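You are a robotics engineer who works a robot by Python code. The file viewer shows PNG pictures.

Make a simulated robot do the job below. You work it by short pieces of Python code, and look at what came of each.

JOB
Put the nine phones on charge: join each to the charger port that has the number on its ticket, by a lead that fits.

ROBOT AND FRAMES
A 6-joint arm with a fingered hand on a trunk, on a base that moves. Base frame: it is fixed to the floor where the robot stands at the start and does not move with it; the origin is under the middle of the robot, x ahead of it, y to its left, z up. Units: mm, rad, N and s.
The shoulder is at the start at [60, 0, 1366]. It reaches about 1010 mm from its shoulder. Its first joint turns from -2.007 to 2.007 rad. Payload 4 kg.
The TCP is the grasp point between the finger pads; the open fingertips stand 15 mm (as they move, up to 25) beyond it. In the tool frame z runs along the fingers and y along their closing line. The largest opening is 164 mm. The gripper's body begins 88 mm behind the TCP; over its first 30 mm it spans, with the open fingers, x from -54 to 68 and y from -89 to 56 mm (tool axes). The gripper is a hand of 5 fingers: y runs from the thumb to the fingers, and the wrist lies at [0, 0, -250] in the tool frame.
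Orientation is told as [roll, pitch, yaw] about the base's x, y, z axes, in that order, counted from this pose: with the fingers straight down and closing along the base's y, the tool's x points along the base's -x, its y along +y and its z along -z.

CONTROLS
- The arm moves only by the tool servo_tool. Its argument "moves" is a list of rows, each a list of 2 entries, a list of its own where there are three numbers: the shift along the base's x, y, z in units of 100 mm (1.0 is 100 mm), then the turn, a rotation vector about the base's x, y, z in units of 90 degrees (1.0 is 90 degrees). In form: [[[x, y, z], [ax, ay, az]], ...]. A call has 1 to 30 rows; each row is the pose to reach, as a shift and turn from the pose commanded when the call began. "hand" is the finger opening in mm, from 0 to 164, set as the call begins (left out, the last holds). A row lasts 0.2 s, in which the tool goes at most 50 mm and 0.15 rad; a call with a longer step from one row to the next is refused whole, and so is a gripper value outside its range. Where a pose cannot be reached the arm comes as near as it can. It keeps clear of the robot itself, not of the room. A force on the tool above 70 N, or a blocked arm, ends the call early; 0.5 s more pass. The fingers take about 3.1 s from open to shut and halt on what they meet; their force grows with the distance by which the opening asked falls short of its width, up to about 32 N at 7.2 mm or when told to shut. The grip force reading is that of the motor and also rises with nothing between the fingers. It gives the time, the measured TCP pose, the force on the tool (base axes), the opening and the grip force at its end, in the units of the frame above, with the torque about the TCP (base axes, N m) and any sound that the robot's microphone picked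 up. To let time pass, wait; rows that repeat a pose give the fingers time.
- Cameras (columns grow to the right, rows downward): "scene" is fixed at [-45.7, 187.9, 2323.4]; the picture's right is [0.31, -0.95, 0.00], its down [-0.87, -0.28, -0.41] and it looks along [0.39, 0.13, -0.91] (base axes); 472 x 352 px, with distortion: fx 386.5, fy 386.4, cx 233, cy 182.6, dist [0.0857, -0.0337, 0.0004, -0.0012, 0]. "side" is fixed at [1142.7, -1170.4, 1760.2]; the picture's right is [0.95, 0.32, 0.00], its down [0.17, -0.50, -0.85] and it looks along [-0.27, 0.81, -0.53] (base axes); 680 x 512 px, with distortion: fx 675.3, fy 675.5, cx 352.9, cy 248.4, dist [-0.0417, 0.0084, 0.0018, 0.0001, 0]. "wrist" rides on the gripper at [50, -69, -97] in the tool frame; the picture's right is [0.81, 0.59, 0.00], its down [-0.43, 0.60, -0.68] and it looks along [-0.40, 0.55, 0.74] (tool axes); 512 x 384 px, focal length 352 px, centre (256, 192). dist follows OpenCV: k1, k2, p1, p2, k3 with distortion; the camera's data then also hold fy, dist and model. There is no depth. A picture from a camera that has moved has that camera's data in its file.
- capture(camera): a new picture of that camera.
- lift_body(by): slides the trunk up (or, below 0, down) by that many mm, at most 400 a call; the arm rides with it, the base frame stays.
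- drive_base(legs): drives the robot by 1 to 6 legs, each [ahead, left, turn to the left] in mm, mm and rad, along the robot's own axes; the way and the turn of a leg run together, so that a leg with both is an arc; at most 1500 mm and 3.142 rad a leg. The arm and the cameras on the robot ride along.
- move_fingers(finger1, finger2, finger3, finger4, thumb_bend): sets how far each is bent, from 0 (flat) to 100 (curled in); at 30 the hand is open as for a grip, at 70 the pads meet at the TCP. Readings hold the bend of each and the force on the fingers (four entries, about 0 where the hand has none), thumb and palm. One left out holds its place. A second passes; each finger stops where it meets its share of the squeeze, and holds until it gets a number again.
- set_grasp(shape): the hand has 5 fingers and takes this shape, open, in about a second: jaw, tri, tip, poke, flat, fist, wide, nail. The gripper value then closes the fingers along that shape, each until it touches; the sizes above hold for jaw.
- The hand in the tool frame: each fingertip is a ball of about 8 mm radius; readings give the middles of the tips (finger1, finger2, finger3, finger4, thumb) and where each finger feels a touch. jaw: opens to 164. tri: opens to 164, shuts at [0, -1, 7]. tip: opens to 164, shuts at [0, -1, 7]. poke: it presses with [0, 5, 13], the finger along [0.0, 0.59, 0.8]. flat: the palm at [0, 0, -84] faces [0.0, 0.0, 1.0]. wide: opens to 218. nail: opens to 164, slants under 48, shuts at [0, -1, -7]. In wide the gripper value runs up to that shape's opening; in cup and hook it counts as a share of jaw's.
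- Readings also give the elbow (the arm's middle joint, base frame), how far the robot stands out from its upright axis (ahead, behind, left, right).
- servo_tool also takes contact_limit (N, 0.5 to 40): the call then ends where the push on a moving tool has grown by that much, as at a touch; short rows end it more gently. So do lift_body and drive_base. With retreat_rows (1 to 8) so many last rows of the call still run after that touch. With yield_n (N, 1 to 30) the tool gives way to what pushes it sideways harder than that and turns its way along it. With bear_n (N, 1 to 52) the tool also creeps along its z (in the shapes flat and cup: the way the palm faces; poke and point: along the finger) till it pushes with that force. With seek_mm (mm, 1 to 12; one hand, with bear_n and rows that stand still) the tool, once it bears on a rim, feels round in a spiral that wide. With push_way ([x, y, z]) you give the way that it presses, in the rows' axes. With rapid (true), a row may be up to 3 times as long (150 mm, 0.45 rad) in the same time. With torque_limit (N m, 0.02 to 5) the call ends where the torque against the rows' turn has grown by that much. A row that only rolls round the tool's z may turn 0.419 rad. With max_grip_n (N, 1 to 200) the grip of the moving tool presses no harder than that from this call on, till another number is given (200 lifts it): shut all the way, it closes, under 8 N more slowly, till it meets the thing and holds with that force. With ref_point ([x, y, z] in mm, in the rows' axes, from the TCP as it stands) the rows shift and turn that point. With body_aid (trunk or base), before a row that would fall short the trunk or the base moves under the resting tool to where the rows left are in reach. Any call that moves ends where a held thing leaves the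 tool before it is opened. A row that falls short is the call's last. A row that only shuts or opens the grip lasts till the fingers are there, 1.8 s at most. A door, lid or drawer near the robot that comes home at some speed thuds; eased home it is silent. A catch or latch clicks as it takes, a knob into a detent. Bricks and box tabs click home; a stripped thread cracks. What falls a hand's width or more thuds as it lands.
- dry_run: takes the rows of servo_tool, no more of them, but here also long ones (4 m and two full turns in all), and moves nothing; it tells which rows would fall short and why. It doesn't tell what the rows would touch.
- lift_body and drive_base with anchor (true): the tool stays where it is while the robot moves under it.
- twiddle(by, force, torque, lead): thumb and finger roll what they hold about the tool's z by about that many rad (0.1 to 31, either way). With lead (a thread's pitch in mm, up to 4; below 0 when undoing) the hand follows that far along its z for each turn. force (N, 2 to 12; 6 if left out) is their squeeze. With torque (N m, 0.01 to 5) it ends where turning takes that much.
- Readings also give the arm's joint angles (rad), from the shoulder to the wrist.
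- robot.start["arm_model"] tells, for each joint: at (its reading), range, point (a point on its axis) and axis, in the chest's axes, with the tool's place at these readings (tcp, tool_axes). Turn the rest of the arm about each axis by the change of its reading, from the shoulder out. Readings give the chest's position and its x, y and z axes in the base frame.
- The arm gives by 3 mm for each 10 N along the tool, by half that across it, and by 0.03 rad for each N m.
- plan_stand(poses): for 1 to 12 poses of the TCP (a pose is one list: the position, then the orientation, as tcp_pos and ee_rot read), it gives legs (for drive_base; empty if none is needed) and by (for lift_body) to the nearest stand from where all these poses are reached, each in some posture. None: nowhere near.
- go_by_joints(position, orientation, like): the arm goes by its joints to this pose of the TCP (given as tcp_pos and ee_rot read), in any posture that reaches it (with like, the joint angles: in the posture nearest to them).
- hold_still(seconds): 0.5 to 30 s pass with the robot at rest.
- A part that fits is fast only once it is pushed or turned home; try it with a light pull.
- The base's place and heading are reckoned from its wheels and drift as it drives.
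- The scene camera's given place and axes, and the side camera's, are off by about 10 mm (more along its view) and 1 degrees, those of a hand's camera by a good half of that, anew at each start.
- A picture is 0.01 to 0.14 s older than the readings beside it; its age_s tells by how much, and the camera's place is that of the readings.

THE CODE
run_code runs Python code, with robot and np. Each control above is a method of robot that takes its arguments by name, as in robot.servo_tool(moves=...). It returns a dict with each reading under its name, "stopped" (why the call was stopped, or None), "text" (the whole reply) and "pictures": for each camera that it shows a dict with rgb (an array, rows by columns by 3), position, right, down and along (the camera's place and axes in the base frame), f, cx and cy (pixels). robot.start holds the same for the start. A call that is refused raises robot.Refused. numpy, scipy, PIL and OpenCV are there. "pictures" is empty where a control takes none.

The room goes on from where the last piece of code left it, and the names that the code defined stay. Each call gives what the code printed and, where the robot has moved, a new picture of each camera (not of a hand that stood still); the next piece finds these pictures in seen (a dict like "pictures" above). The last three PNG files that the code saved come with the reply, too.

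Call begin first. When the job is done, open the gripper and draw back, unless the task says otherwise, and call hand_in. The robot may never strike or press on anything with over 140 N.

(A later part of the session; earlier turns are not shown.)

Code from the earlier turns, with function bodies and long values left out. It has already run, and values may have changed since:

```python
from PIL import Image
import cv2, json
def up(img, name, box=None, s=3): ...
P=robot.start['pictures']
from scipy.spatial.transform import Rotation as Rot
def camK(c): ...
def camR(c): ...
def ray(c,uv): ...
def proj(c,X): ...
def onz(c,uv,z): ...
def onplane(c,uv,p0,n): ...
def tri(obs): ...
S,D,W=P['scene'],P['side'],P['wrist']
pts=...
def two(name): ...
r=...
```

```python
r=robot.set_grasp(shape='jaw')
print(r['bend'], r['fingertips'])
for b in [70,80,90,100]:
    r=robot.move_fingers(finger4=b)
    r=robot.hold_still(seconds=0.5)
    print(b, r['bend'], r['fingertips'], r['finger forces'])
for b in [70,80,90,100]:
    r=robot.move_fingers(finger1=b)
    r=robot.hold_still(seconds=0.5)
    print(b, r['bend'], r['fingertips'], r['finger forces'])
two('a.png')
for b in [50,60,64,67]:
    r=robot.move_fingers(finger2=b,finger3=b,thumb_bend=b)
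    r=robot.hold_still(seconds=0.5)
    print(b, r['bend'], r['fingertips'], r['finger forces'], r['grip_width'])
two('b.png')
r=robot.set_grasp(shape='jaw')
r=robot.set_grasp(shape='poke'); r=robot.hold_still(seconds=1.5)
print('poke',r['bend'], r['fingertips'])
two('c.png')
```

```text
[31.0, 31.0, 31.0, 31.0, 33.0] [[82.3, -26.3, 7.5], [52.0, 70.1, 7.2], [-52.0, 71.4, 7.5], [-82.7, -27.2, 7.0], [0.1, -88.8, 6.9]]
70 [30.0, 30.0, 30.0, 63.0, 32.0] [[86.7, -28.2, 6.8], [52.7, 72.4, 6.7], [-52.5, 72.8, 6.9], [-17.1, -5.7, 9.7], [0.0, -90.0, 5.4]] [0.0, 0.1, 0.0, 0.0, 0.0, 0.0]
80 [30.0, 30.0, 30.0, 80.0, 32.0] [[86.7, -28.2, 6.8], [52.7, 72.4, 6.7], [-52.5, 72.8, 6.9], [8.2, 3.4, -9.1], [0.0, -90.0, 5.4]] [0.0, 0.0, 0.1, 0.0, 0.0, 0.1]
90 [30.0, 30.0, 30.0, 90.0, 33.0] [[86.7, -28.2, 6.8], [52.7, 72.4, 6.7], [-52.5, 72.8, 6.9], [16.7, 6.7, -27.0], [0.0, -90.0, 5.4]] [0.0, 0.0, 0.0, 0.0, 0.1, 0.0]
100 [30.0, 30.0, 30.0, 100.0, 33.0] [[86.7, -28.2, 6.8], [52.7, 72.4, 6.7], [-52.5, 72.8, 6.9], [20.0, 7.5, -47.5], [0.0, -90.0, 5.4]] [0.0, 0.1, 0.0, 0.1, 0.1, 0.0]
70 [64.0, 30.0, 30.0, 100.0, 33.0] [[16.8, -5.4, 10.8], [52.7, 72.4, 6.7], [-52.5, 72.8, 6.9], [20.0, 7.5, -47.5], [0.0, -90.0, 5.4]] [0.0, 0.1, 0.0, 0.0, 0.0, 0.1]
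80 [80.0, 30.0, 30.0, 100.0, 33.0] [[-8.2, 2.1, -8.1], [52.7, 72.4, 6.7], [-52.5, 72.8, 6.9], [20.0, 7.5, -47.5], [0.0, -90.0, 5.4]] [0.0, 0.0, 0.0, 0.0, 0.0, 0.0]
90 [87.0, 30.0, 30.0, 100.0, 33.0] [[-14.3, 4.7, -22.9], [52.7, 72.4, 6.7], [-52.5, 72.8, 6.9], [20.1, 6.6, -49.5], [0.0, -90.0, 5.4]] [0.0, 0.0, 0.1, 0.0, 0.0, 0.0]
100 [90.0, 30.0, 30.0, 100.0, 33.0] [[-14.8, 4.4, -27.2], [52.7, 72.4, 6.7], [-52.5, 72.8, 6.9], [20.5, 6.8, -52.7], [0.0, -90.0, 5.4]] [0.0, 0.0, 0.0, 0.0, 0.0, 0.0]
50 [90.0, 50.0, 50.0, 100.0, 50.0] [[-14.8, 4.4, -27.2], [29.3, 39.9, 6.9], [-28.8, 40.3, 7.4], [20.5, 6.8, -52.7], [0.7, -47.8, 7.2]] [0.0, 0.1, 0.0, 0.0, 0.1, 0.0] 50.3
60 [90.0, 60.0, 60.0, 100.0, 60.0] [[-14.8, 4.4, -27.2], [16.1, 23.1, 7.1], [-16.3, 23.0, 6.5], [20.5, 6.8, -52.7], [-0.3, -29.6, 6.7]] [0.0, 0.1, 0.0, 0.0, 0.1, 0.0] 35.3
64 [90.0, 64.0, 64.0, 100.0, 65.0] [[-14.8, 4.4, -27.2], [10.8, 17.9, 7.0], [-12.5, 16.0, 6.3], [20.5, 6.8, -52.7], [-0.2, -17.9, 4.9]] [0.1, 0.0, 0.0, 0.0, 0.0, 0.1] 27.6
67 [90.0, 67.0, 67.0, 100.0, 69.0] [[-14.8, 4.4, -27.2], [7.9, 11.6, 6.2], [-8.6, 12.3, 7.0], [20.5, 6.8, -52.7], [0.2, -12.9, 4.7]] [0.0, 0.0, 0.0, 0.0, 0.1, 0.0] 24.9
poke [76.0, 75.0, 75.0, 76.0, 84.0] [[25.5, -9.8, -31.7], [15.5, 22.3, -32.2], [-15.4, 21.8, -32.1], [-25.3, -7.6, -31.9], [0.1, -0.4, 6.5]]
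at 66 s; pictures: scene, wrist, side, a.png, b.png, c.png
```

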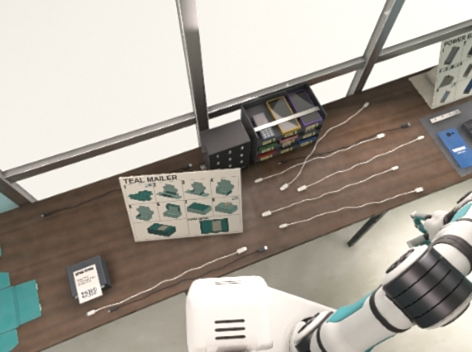

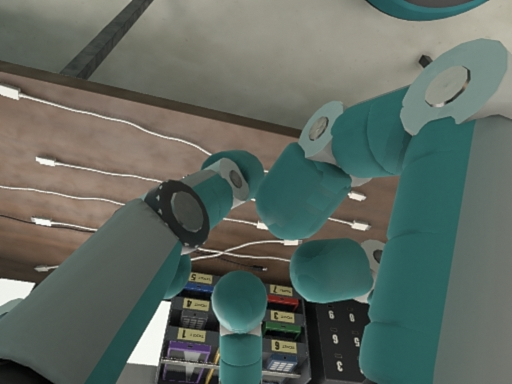

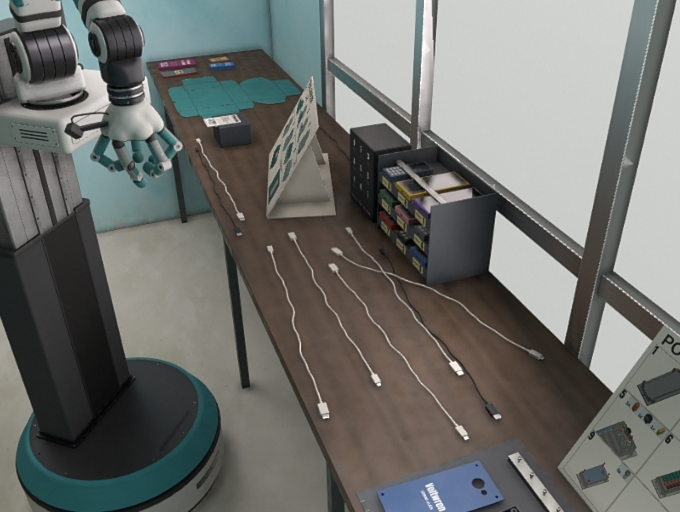

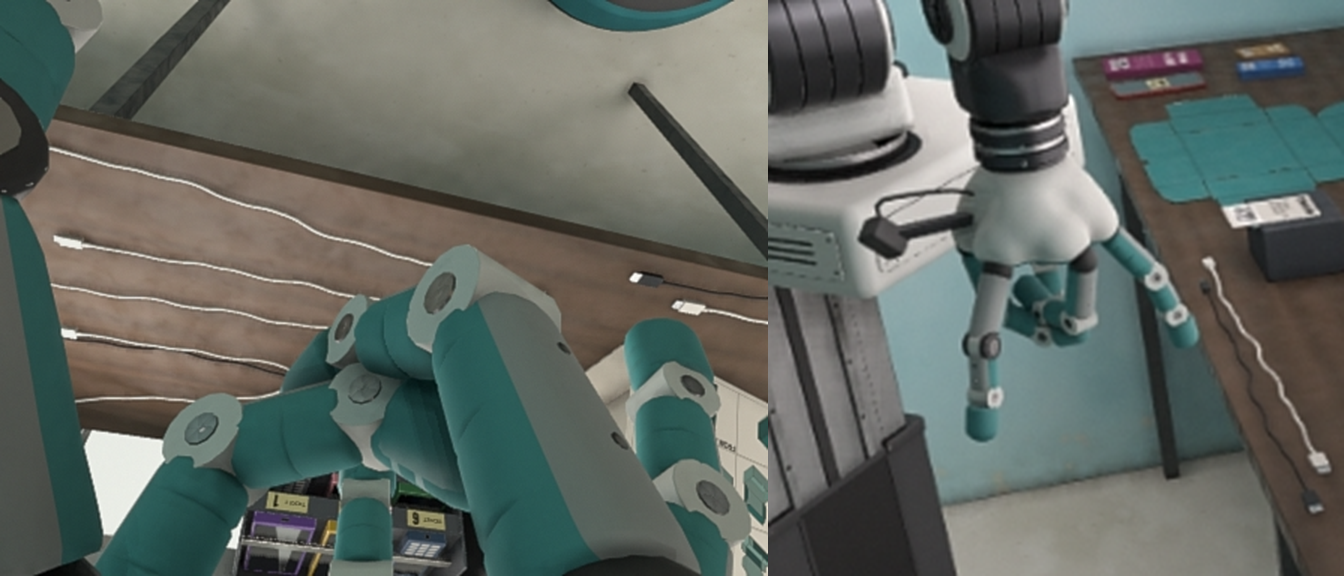

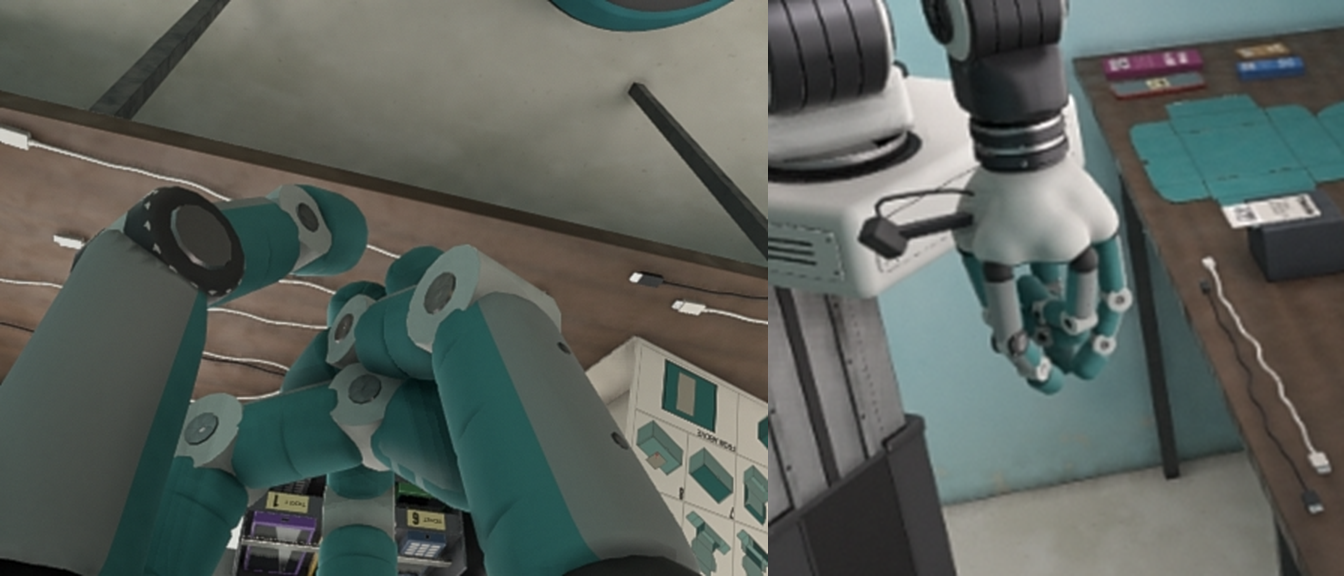

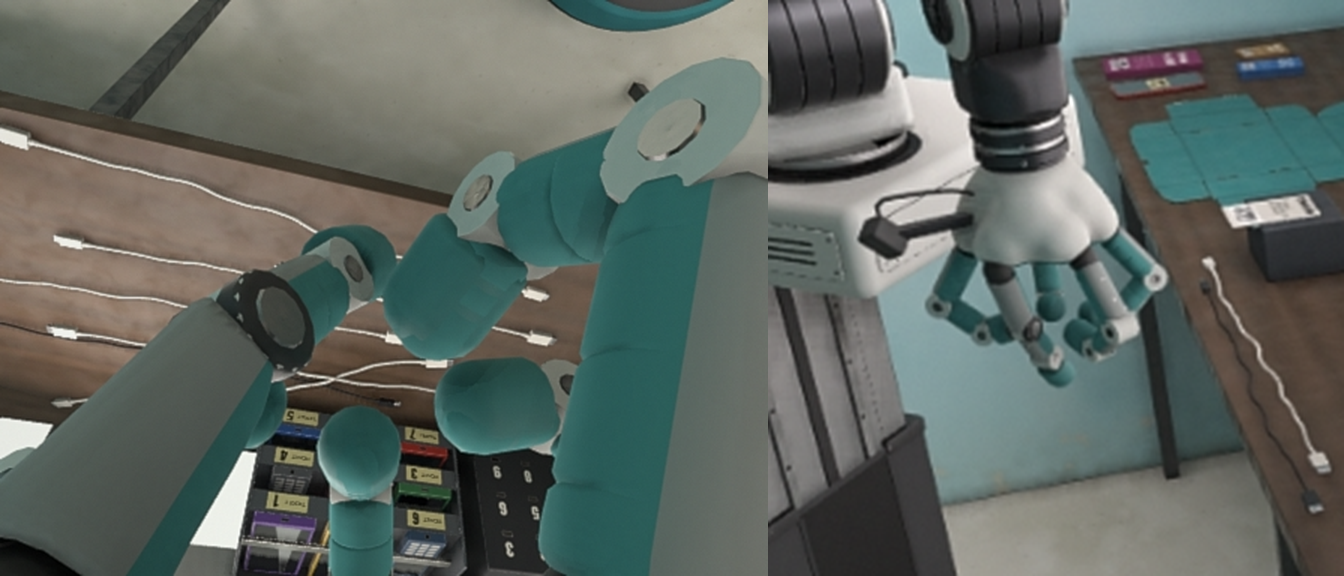

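```python
r=robot.set_grasp(shape='jaw')
R0=np.diag([-1.,1.,-1.])
def e2R(e): return Rot.from_euler('xyz',e).as_matrix()@R0
def R2e(R): return Rot.from_matrix(R@R0.T).as_euler('xyz')
def Rz(a): return Rot.from_rotvec([0,0,a]).as_matrix()
def Ry(a): return Rot.from_rotvec([0,a,0]).as_matrix()
def Rx(a): return Rot.from_rotvec([a,0,0]).as_matrix()
class St: pass
st=St(); st.r=r
def upd(r): st.r=r; return r
def pose(r=None):
    r=r or st.r; return np.array(r['tcp_pos'],float), e2R(r['ee_rot'])
PSI=np.radians(39.2)
def T2B(p): return Rz(PSI)@np.array(p,float)
def B2T(p): return (Rz(PSI).T@np.array(p,float).T).T
tgt=T2B([0,-250,0])
print(tgt)
r=upd(robot.drive_base(legs=[[float(tgt[0]),float(tgt[1]),0.0],[0,0,float(PSI)]]))
print(r['text'])
```

```text
[ 158.01 -193.74    0.  ]
time: 70.7
tcp_pos: [650.5, -101.8, 1229.6]
ee_rot: [-0.002, 0.004, 0.688]
wrist_force: [0.4, -0.3, 0.3]
ft_torque: [-0.02, 0.01, 0.01]
grip_width: 163.1
finger_force: 0.0
shape: jaw
bend: [30.0, 29.0, 30.0, 30.0, 30.0]
finger forces: [0.0, 0.0, 0.1, 0.0, 0.0, 0.0]
fingertips: [[86.5, -28.1, 6.8], [53.0, 72.8, 7.2], [-53.3, 71.9, 6.5], [-84.7, -28.5, 7.0], [-0.3, -90.3, 5.3]]
joint angles: [0.564, 0.201, 0.0, 2.049, -0.003, 0.892, -2.135]
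elbow: [315.9, -143.5, 1703.8]
trunk travel left (down, up): [-894.0, 96.0]
robot x, y, heading: [155.5, -192.7, 0.683]
stands out: [535.0, 325.0, 308.0, 338.0]
chest position: [160.4, -193.2, 1366.3]
chest axes: [[0.7724, 0.6351, -0.0009], [-0.6351, 0.7724, -0.0003], [0.0005, 0.0008, 1.0]]
at 71 s; pictures: scene, wrist, side
```

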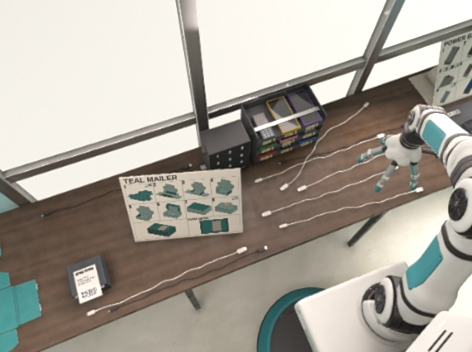

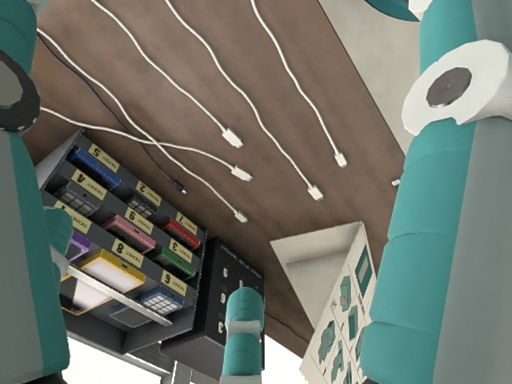

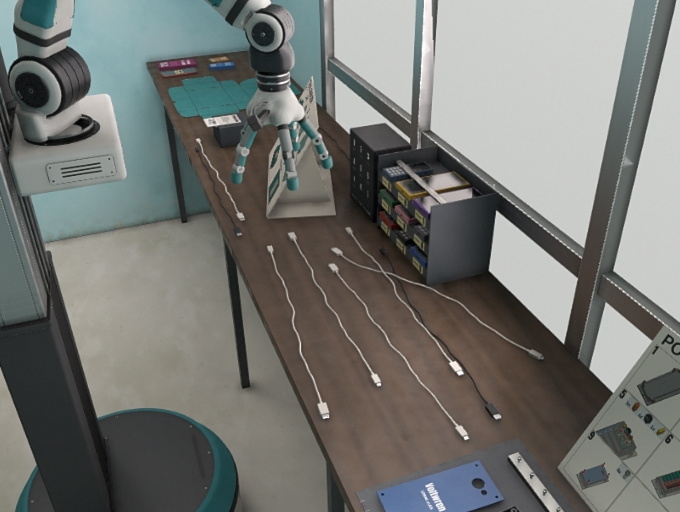

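```python
AM=robot.start['arm_model']
JI=[0,1,3,4,5,6]
A_at=np.array(AM['at']); A_pt=np.array(AM['point']); A_ax=np.array(AM['axis']); A_rg=np.array(AM['range'])
A_tcp=np.array(AM['tcp']); A_R=np.array(AM['tool_axes']).T
u_,s_,vt_=np.linalg.svd(A_R); A_R=u_@vt_
def chest(r=None):
    r=r or st.r
    C=np.array(r['chest axes']).T; u_,s_,vt_=np.linalg.svd(C); return np.array(r['chest position']), u_@vt_
def fk(q,ch=None,full=False):
    R=np.eye(3);t=np.zeros(3);pts=[]
    for i in JI:
        a=A_ax[i]/np.linalg.norm(A_ax[i]); Ri=Rot.from_rotvec(a*(q[i]-A_at[i])).as_matrix()
        pts.append(R@A_pt[i]+t)
        t=R@(A_pt[i]-Ri@A_pt[i])+t; R=R@Ri
    cp,cR=ch or chest()
    p=cR@(R@A_tcp+t)+cp; Rt=cR@R@A_R
    if full: return p,Rt,[cR@x+cp for x in pts]
    return p,Rt
from scipy.optimize import least_squares
def ik(p,R,q0=None,ch=None):
    q0=np.array(st.r['joint angles'] if q0 is None else q0,float); ch=ch or chest()
    def f(x):
        q=np.zeros(7);q[JI]=x;pp,RR=fk(q,ch); return np.r_[pp-p,300*Rot.from_matrix(RR@R.T).as_rotvec()]
    lo,hi=A_rg[JI,0],A_rg[JI,1]
    s=least_squares(f,np.clip(q0[JI],lo+1e-4,hi-1e-4),bounds=(lo,hi),max_nfev=60)
    q=np.zeros(7);q[JI]=s.x; return q,np.linalg.norm(s.fun)
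p,R=fk(st.r['joint angles']); print(p,R2e(R),pose()[0],st.r['ee_rot'])
# camera in tool frame
p0,Rt0=pose(robot.start); c=robot.start['pictures']['wrist']
CP=Rt0.T@(c['position']-p0); CR=(camR(c)@Rt0); print(CP,CR)
c=seen['wrist']; p0,Rt0=pose(); print(Rt0.T@(c['position']-p0), camR(c)@Rt0)
def rows_to(p,R,step=40,astep=0.12,n=None,frm=None):
    p0,Rc=frm or pose(); dp=np.array(p)-p0; rv=Rot.from_matrix(R@Rc.T).as_rotvec()
    n=n or max(1,int(np.ceil(max(np.linalg.norm(dp)/step,np.linalg.norm(rv)/astep))))
    return [[list(map(float,dp*k/n/100)),list(map(float,rv*k/n/(np.pi/2)))] for k in range(1,n+1)]
def go(p,R,step=40,astep=0.12,**kw):
    # base frame
    for it in range(6):
        rows=rows_to(p,R,step,astep)
        r=upd(robot.servo_tool(moves=rows[:30],**kw))
        if r['stopped']: print('STOP',r['stopped']); return r
        if len(rows)<=30: break
    e=np.linalg.norm(pose()[0]-p); a=np.linalg.norm(Rot.from_matrix(pose()[1]@R.T).as_rotvec())
    if e>4 or a>0.03: print('short',round(e,1),round(a,3))
    return r
def goT(p,R,**kw): return go(T2B(p),Rz(PSI)@R,**kw)
def poseT(r=None):
    p,R=pose(r); return B2T(p),Rz(PSI).T@R
def cam2tool(cpos,head,pitchdown):
    # T frame; picture upside down
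    al=np.array([np.cos(head)*np.cos(pitchdown),np.sin(head)*np.cos(pitchdown),-np.sin(pitchdown)])
    rt=np.array([-np.sin(head),np.cos(head),0]); dn=np.cross(al,rt)
    Rc=np.array([rt,dn,al]); R=Rc.T@CR
    u_,s_,vt_=np.linalg.svd(R); R=u_@vt_
    return np.array(cpos)-R@CP,R
def ikT(p,R,q0=None,ch=None): return ik(T2B(p),Rz(PSI)@R,q0,ch)
for cp,h,pd in [([500,-330,1100],0,25),([540,-330,1050],0,15),([520,-200,1080],20,20),([560,-200,1020],25,10)]:
    p,R=cam2tool(cp,np.radians(h),np.radians(pd)); print(p,R[:,2],*ikT(p,R))
```

```text
[ 650.02 -101.12 1230.91] [-0.    0.    0.69] [ 650.5 -101.8 1229.6] [-0.002, 0.004, 0.688]
[ 51.16 -70.55 -96.53] [[ 0.81  0.59  0.  ]
 [-0.43  0.6  -0.68]
 [-0.4   0.55  0.73]]
[ 50.52 -69.53 -96.96] [[ 0.81  0.59  0.  ]
 [-0.43  0.59 -0.68]
 [-0.4   0.55  0.74]]
[ 617.21 -329.92 1043.66] [ 0.38  0.   -0.93] [ 0.17  0.67  0.    2.    0.65  0.11 -1.43] 2.742538587091095e-13
[ 665.21 -329.92 1014.87] [ 0.53  0.   -0.85] [ 0.18  0.81  0.    1.9   2.22  0.14 -3.  ] 11.900014879182171
[ 634.31 -158.31 1034.09] [ 0.43  0.16 -0.89] [-0.11  0.72  0.    1.98  1.81  0.11 -2.64] 4.459053003724185e-13
[ 675.79 -145.92  995.92] [ 0.55  0.26 -0.8 ] [-0.07  0.89  0.    1.83  2.06  0.28 -3.  ] 21.33205736935338
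at 71 s; pictures: none, as the robot has not moved
```

```python
CP=np.array([50.,-69.,-97.]); u_,s_,vt_=np.linalg.svd(camR(seen['wrist'])@pose()[1]); CR=u_@vt_
def chT(u,v,z,h=0): return T2B([u,v,z]),Rz(PSI+h)
for ch in [(0,-250,1100),(-100,-250,1100),(-100,-250,1000),(-170,-250,1050)]:
  print(ch)
  for cp,h,pd in [([500,-330,1100],0,25),([540,-330,1050],0,15),([520,-200,1080],20,20),([560,-200,1020],25,10)]:
    p,R=cam2tool(cp,np.radians(h),np.radians(pd)); print(p,R[:,2],*ikT(p,R,None,chT(*ch)))
```

```text
(0, -250, 1100)
[ 615.67 -329.77 1042.63] [ 0.38  0.   -0.93] [ 0.17  0.17  0.    1.92  0.11  0.67 -0.87] 3.905703536449078e-12
[ 663.87 -329.77 1013.59] [ 0.53  0.   -0.85] [ 0.17  0.26  0.    1.94  0.24  0.39 -0.99] 2.1423612970004793e-13
[ 632.9  -158.66 1032.93] [ 0.43  0.16 -0.89] [-0.11  0.2   0.    1.94  0.21  0.55 -1.02] 2.905796288344377e-13
[ 674.62 -146.3   994.52] [ 0.55  0.26 -0.8 ] [-0.08  0.31  0.    1.96  0.72  0.33 -1.6 ] 3.820471798498168e-13
(-100, -250, 1100)
[ 615.67 -329.77 1042.63] [ 0.38  0.   -0.93] [ 0.14  0.43  0.    1.56  0.08  0.76 -0.82] 2.42342266601209e-13
[ 663.87 -329.77 1013.59] [ 0.53  0.   -0.85] [ 0.14  0.51  0.    1.58  0.16  0.5  -0.88] 3.6915082869836745e-13
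[ 632.9  -158.66 1032.93] [ 0.43  0.16 -0.89] [-0.09  0.45  0.    1.58  0.19  0.65 -1.01] 3.187718892017475e-13
[ 674.62 -146.3   994.52] [ 0.55  0.26 -0.8 ] [-0.07  0.56  0.    1.59  0.54  0.44 -1.43] 1.4070262799882007e-13
(-100, -250, 1000)
[ 615.67 -329.77 1042.63] [ 0.38  0.   -0.93] [ 0.14  0.37  0.    1.4   0.06  0.99 -0.8 ] 3.661638614215474e-13
[ 663.87 -329.77 1013.59] [ 0.53  0.   -0.85] [ 0.14  0.42  0.    1.45  0.11  0.72 -0.83] 2.3720958301208783e-13
[ 632.9  -158.66 1032.93] [ 0.43  0.16 -0.89] [-0.09  0.38  0.    1.43  0.15  0.87 -0.96] 4.01363116539281e-13
[ 674.62 -146.3   994.52] [ 0.55  0.26 -0.8 ] [-0.07  0.45  0.    1.49  0.38  0.62 -1.24] 2.841989732773852e-13
(-170, -250, 1050)
[ 615.67 -329.77 1042.63] [ 0.38  0.   -0.93] [ 0.13  0.61  0.    1.17  0.06  0.98 -0.78] 7.064978227733836e-13
[ 663.87 -329.77 1013.59] [ 0.53  0.   -0.85] [ 0.12  0.66  0.    1.2   0.1   0.72 -0.81] 1.6577911496089473e-13
[ 632.9  -158.66 1032.93] [ 0.43  0.16 -0.89] [-0.08  0.62  0.    1.19  0.16  0.87 -0.97] 2.9881574941699045e-12
[ 674.62 -146.3   994.52] [ 0.55  0.26 -0.8 ] [-0.06  0.7   0.    1.22  0.38  0.64 -1.25] 2.0791563523143586e-13
at 71 s; pictures: none, as the robot has not moved
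```

```python
r=upd(robot.drive_base(legs=[[-100,0,0]]))
r=upd(robot.lift_body(by=-120)); print(r['stopped'],poseT()[0])
r=goT(np.array([500,-380,1200.]),poseT()[1])
r=upd(robot.lift_body(by=-170,anchor=True)); print(r['stopped'],poseT()[0],r['chest position'],r['joint angles'])
import pickle,os
os.makedirs('views',exist_ok=True)
V={}
def snap(name=None):
    r=robot.capture(camera='wrist'); c=r['pictures']['wrist']; 
    if 'tcp_pos' in r: upd(r)
    c['tool']=pose(); c['q']=st.r['joint angles']; c['tips']=st.r['fingertips']
    if name: V[name]=c; pickle.dump(c,open(f'views/{name}.pkl','wb'))
    return c
def show(c,name,box=None,s=2.5,flip=True):
    im=Image.fromarray(c['rgb'])
    if box: im=im.crop(box)
    im=im.resize((int(im.width*s),int(im.height*s)),Image.BICUBIC)
    if flip: im=im.rotate(180)
    im.save(name)
p,R=cam2tool([500,-330,1130],0,np.radians(35))
goT(p,R); robot.hold_still(seconds=0.5)
c=snap('s1'); show(c,'a.png'); print(robot.capture(camera='wrist').keys()); print(poseT()[0],st.r['joint angles'])
```

```text
None [ 339.1  -489.87 1110.3 ]
None [ 499.84 -379.02 1199.5 ] [83.8, -256.7, 1163.7] [0.237, 0.321, 0.0, 1.433, 0.0, 1.388, -1.806]
dict_keys(['stopped', 'text', 'taken', 'pictures'])
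[ 604.98 -330.95 1051.9 ] [0.136, 0.543, 0.0, 1.497, 0.035, 0.885, -0.773]
at 81 s; pictures: scene, wrist, side, a.png
```

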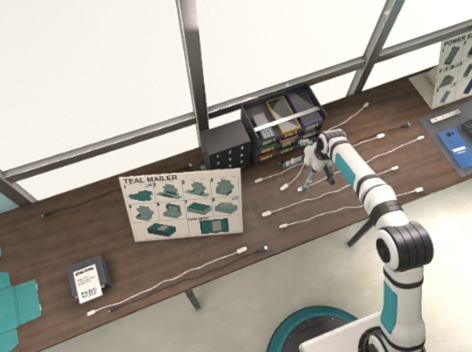

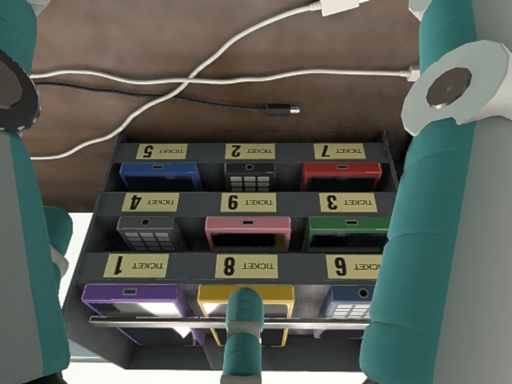

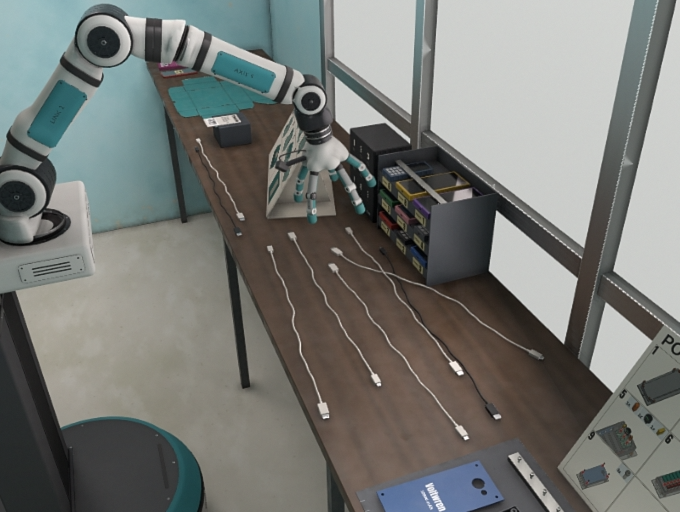

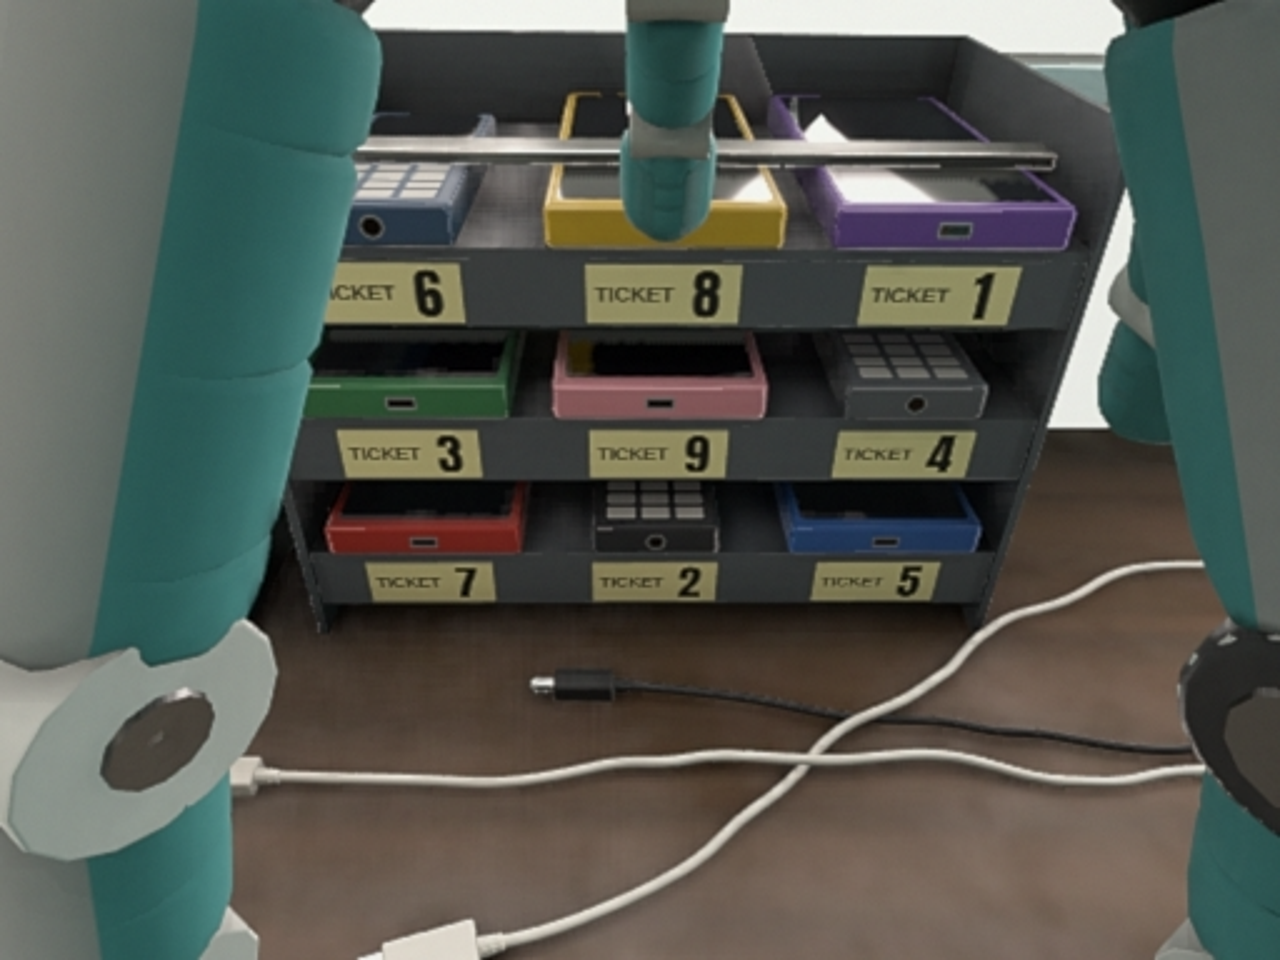

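```python
p,R=cam2tool([510,-290,1130],np.radians(38),np.radians(30)); print(p)
goT(p,R); upd(robot.hold_still(seconds=0.5))
c=snap('s2'); show(c,'a.png')
p,R=cam2tool([560,-130,1330],np.radians(20),np.radians(62)); print(p, ikT(p,R))
goT(np.array([600,-230,1200.]),poseT()[1])
goT(p,R); upd(robot.hold_still(seconds=0.5))
c=snap('s3'); show(c,'b.png')
```

```text
[ 596.72 -221.96 1062.77]
[ 614.28 -110.   1214.57] (array([-0.22,  0.57,  0.  ,  1.13, -0.03,  1.41, -0.75]), np.float64(97.59411492517079))
short 79.5 0.422
at 86 s; pictures: scene, wrist, side, a.png, b.png
```

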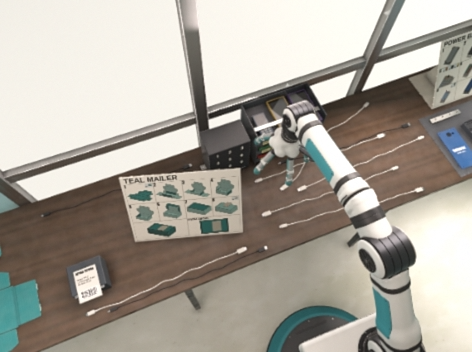

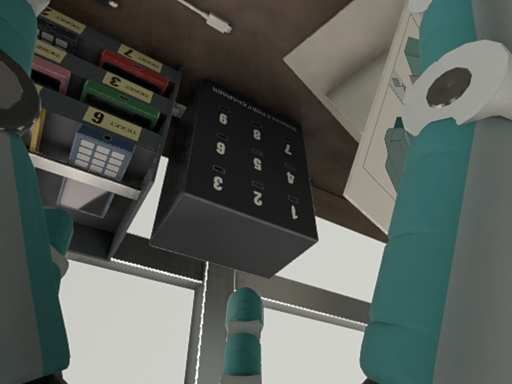

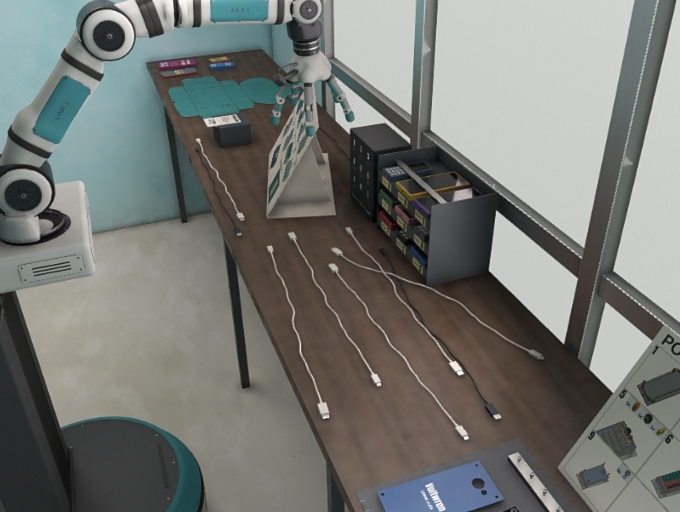

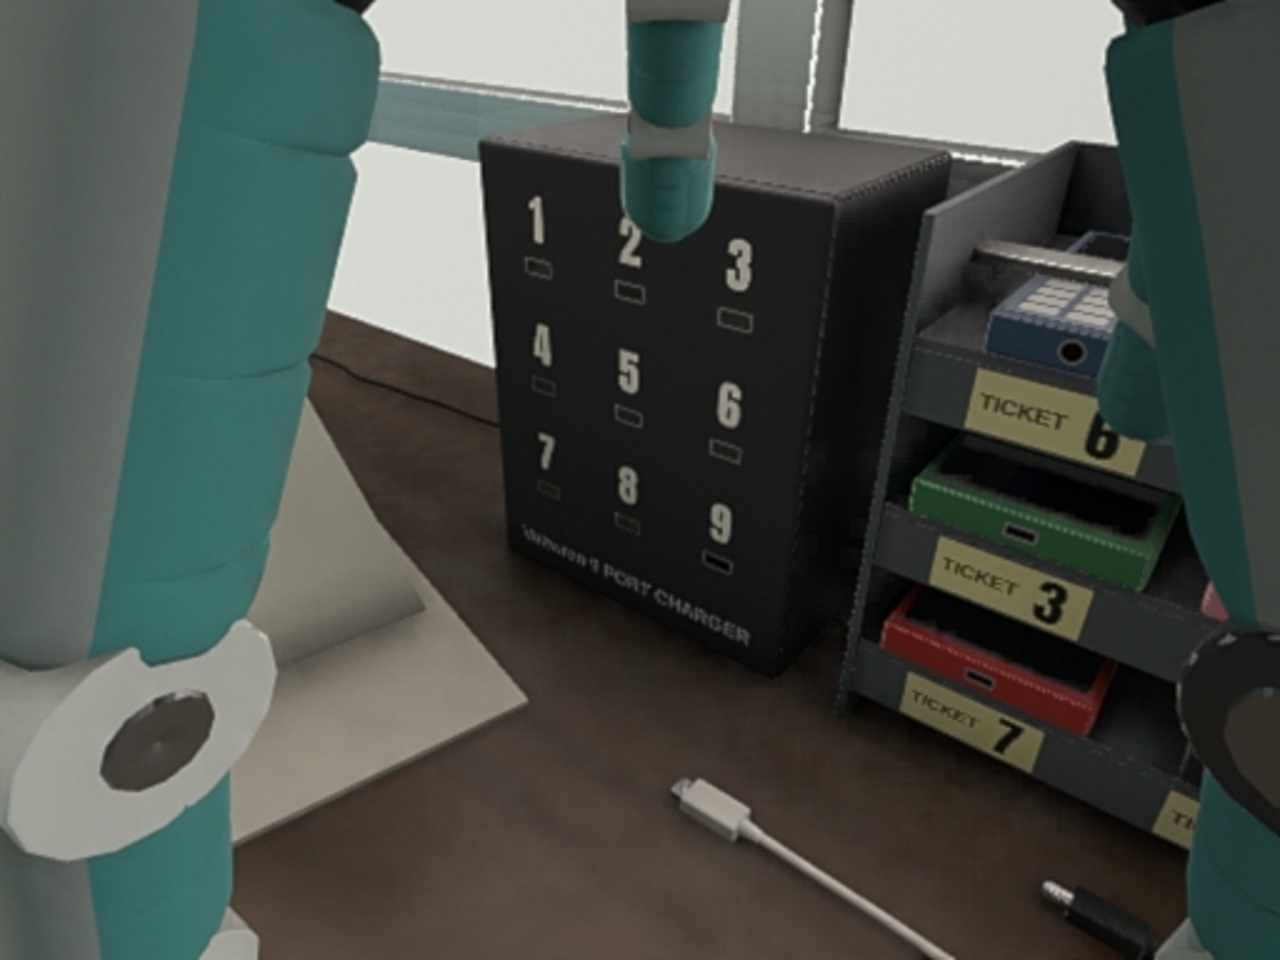

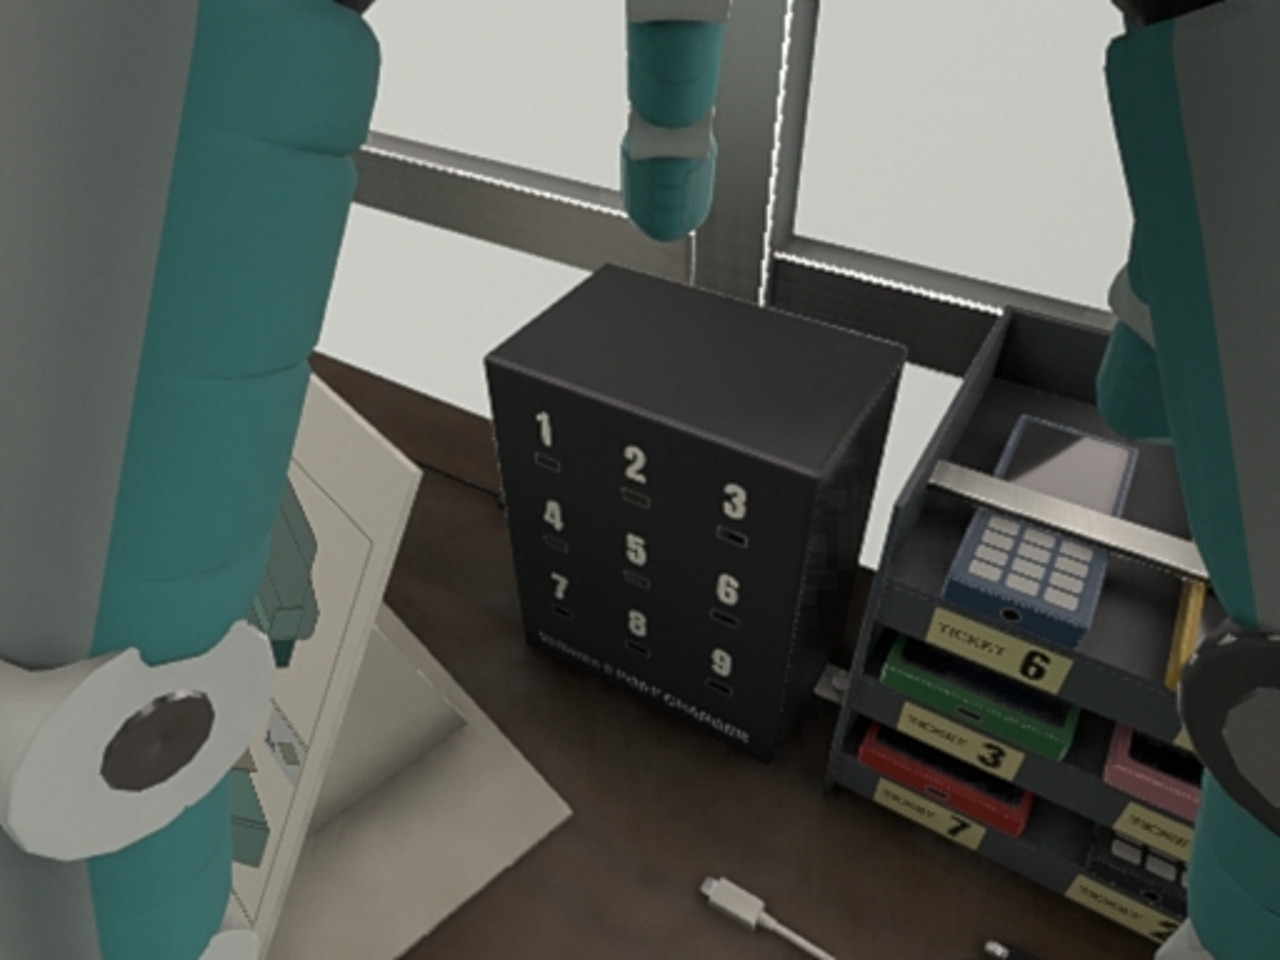

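```python
def F(x,y,s=2.5): return ((512*s-x)/s-0.5,(384*s-y)/s-0.5)
s1,s2,s3=V['s1'],V['s2'],V['s3']
pp={'p1':[(s2,F(538,268)),(s3,F(547,462))],'p2':[(s2,F(629,292)),(s3,F(636,497))],'p3':[(s2,F(735,321)),(s3,F(733,537))],
'p4':[(s2,F(543,385)),(s3,F(555,543))],'p5':[(s2,F(628,416)),(s3,F(636,578))],'p6':[(s2,F(726,451)),(s3,F(725,617))],
'p7':[(s2,F(548,490)),(s3,F(562,612))],'p8':[(s2,F(627,523)),(s3,F(637,647))],'p9':[(s2,F(717,562)),(s3,F(719,687))],
'cTL':[(s2,F(479,141)),(s3,F(485,358))],'cTR':[(s2,F(836,202)),(s3,F(816,474))],'cBL':[(s2,F(510,547)),(s3,F(527,644))],'cBR':[(s2,F(775,677)),(s3,F(769,763))],
'cTbR':[(s2,F(951,152)),(s3,F(907,349))],
'signbase':[(s2,F(528,700)),(s3,F(572,813))],
't6':[(s1,F(371,227)),(s2,F(1072,351)),(s3,F(1010,614))],'t3':[(s1,F(400,403)),(s2,F(1019,533)),(s3,F(969,714))],'t7':[(s1,F(424,542)),(s2,F(979,679)),(s3,F(936,792))],
't2':[(s1,F(655,541)),(s3,F(1151,898))],
'signTR':[(s3,F(422,469)),(S,(722/3,506/3)),(D,(701/2.2,280/2.2))],
}
for k,v in pp.items():
    X,e=tri(v); print(k,B2T(X),e)
for k,v in pts.items(): print(k,B2T(tri(v)[0]))
```

```text
p1 [ 774.12  -26.59 1018.03] [1.1, 1.1]
p2 [ 774.83  -76.41 1017.63] [0.8, 0.8]
p3 [ 775.17 -126.32 1016.82] [0.8, 0.8]
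p4 [773.19 -26.46 963.51] [1.0, 1.0]
p5 [775.26 -74.97 961.77] [1.0, 1.0]
p6 [ 776.46 -124.74  960.86] [1.0, 1.0]
p7 [774.83 -24.18 905.43] [1.0, 1.0]
p8 [775.33 -74.07 905.96] [0.9, 0.9]
p9 [ 774.74 -124.72  906.69] [0.9, 0.9]
cTL [ 775.43    4.88 1066.22] [0.8, 0.8]
cTR [ 780.18 -158.28 1063.55] [1.5, 1.5]
cBL [773.19   5.48 859.13] [1.0, 1.0]
cBR [ 778.61 -156.    855.21] [1.1, 1.1]
cTbR [ 880.24 -158.98 1065.54] [0.6, 0.6]
signbase [697.93 -81.32 857.84] [1.0, 1.0]
t6 [ 779.25 -242.15 1032.47] [3.7, 1.0, 3.0]
t3 [ 779.35 -241.28  967.13] [3.8, 1.4, 2.9]
t7 [ 781.23 -240.4   900.13] [3.9, 1.3, 3.1]
t2 [ 779.07 -335.43  901.83] [3.9, 3.9]
signTR [ 642.24  -73.02 1117.47] [15.4, 7.2, 8.5]
L1 left [ 464.48 -191.4   860.3 ]
L2 left [ 534.65 -149.59  861.24]
L3 left [ 583.58 -329.17  861.16]
L4 left [ 615.12 -263.58  862.98]
L5 left [ 681.29 -178.03  862.3 ]
L6 left [ 722.41 -304.52  863.62]
L1 r [ 406.37 -765.68  850.65]
L2 r [ 530.13 -726.38  859.2 ]
L3 r [ 618.38 -905.06  852.57]
L4 r [ 857.35 -774.72  853.67]
L5 r [ 687.34 -752.18  853.52]
L6 r [ 695.49 -879.7   853.8 ]
L7 r [426.94   6.02 855.5 ]
L8 r [401.78 -73.83 856.27]
L7 l [411.07 588.86 852.94]
L8 l [392.12 514.01 856.91]
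chg top FL [ 755.92   14.37 1063.48]
chg top FR [ 756.8  -157.74 1057.8 ]
chg top BL [ 854.12    4.74 1069.68]
rack top FR [ 758.59 -473.91 1061.69]
rack top BR [ 918.05 -477.28 1063.62]
rack top BL [ 918.59 -184.91 1064.41]
sign BR [491.79 -26.27 856.  ]
sign TR [ 635.76  -68.9  1114.79]
sign TL [ 749.55  330.71 1120.11]
sign BL [606.51 378.06 841.79]
sign base back R [ 664.74 -109.08  880.81]
at 86 s; pictures: none, as the robot has not moved
```

```python
from scipy.spatial.transform import Slerp
def path_check(p,R,n=8,verbose=False):
    p0,Rc=pose(); rv=Rot.from_matrix(R@Rc.T).as_rotvec(); q=np.array(st.r['joint angles']); worst=0;mj=0
    n=max(n,int(np.linalg.norm(rv)/0.2))
    for k in range(1,n+1):
        q2,e=ik(p0+(p-p0)*k/n,Rot.from_rotvec(rv*k/n).as_matrix()@Rc,q); worst=max(worst,e); mj=max(mj,np.abs(q2-q).max()); q=q2
        if verbose: print(q,round(e,1))
    return worst,mj,q
def mv(p,R=None,check=True,**kw):
    R=poseT()[1] if R is None else R; p=np.array(p,float)
    if check:
        w,mj,q=path_check(T2B(p),Rz(PSI)@R)
        if w>1.5 or mj>0.8: raise RuntimeError(f'unreachable {w:.1f} {mj:.2f} {q}')
    return goT(p,R,**kw)
def still(s=0.5): return upd(robot.hold_still(seconds=s))
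p,R=cam2tool([520,-260,1090],0,np.radians(48)); print(p)
mv([580,-260,1100],R)
p,R=cam2tool([490,-280,1040],0,np.radians(48)); print(p)
mv(p,R); still(); c=snap('s4'); show(c,'a.png')
p,R=cam2tool([400,-200,1020],0,np.radians(48)); print(p)
mv(p,R); still(); c=snap('s5'); show(c,'b.png')
```

```text
[ 604.06 -259.77  992.  ]
[ 574.06 -279.77  942.  ]
[ 484.06 -199.77  922.  ]
at 91 s; pictures: scene, wrist, side, a.png, b.png
```

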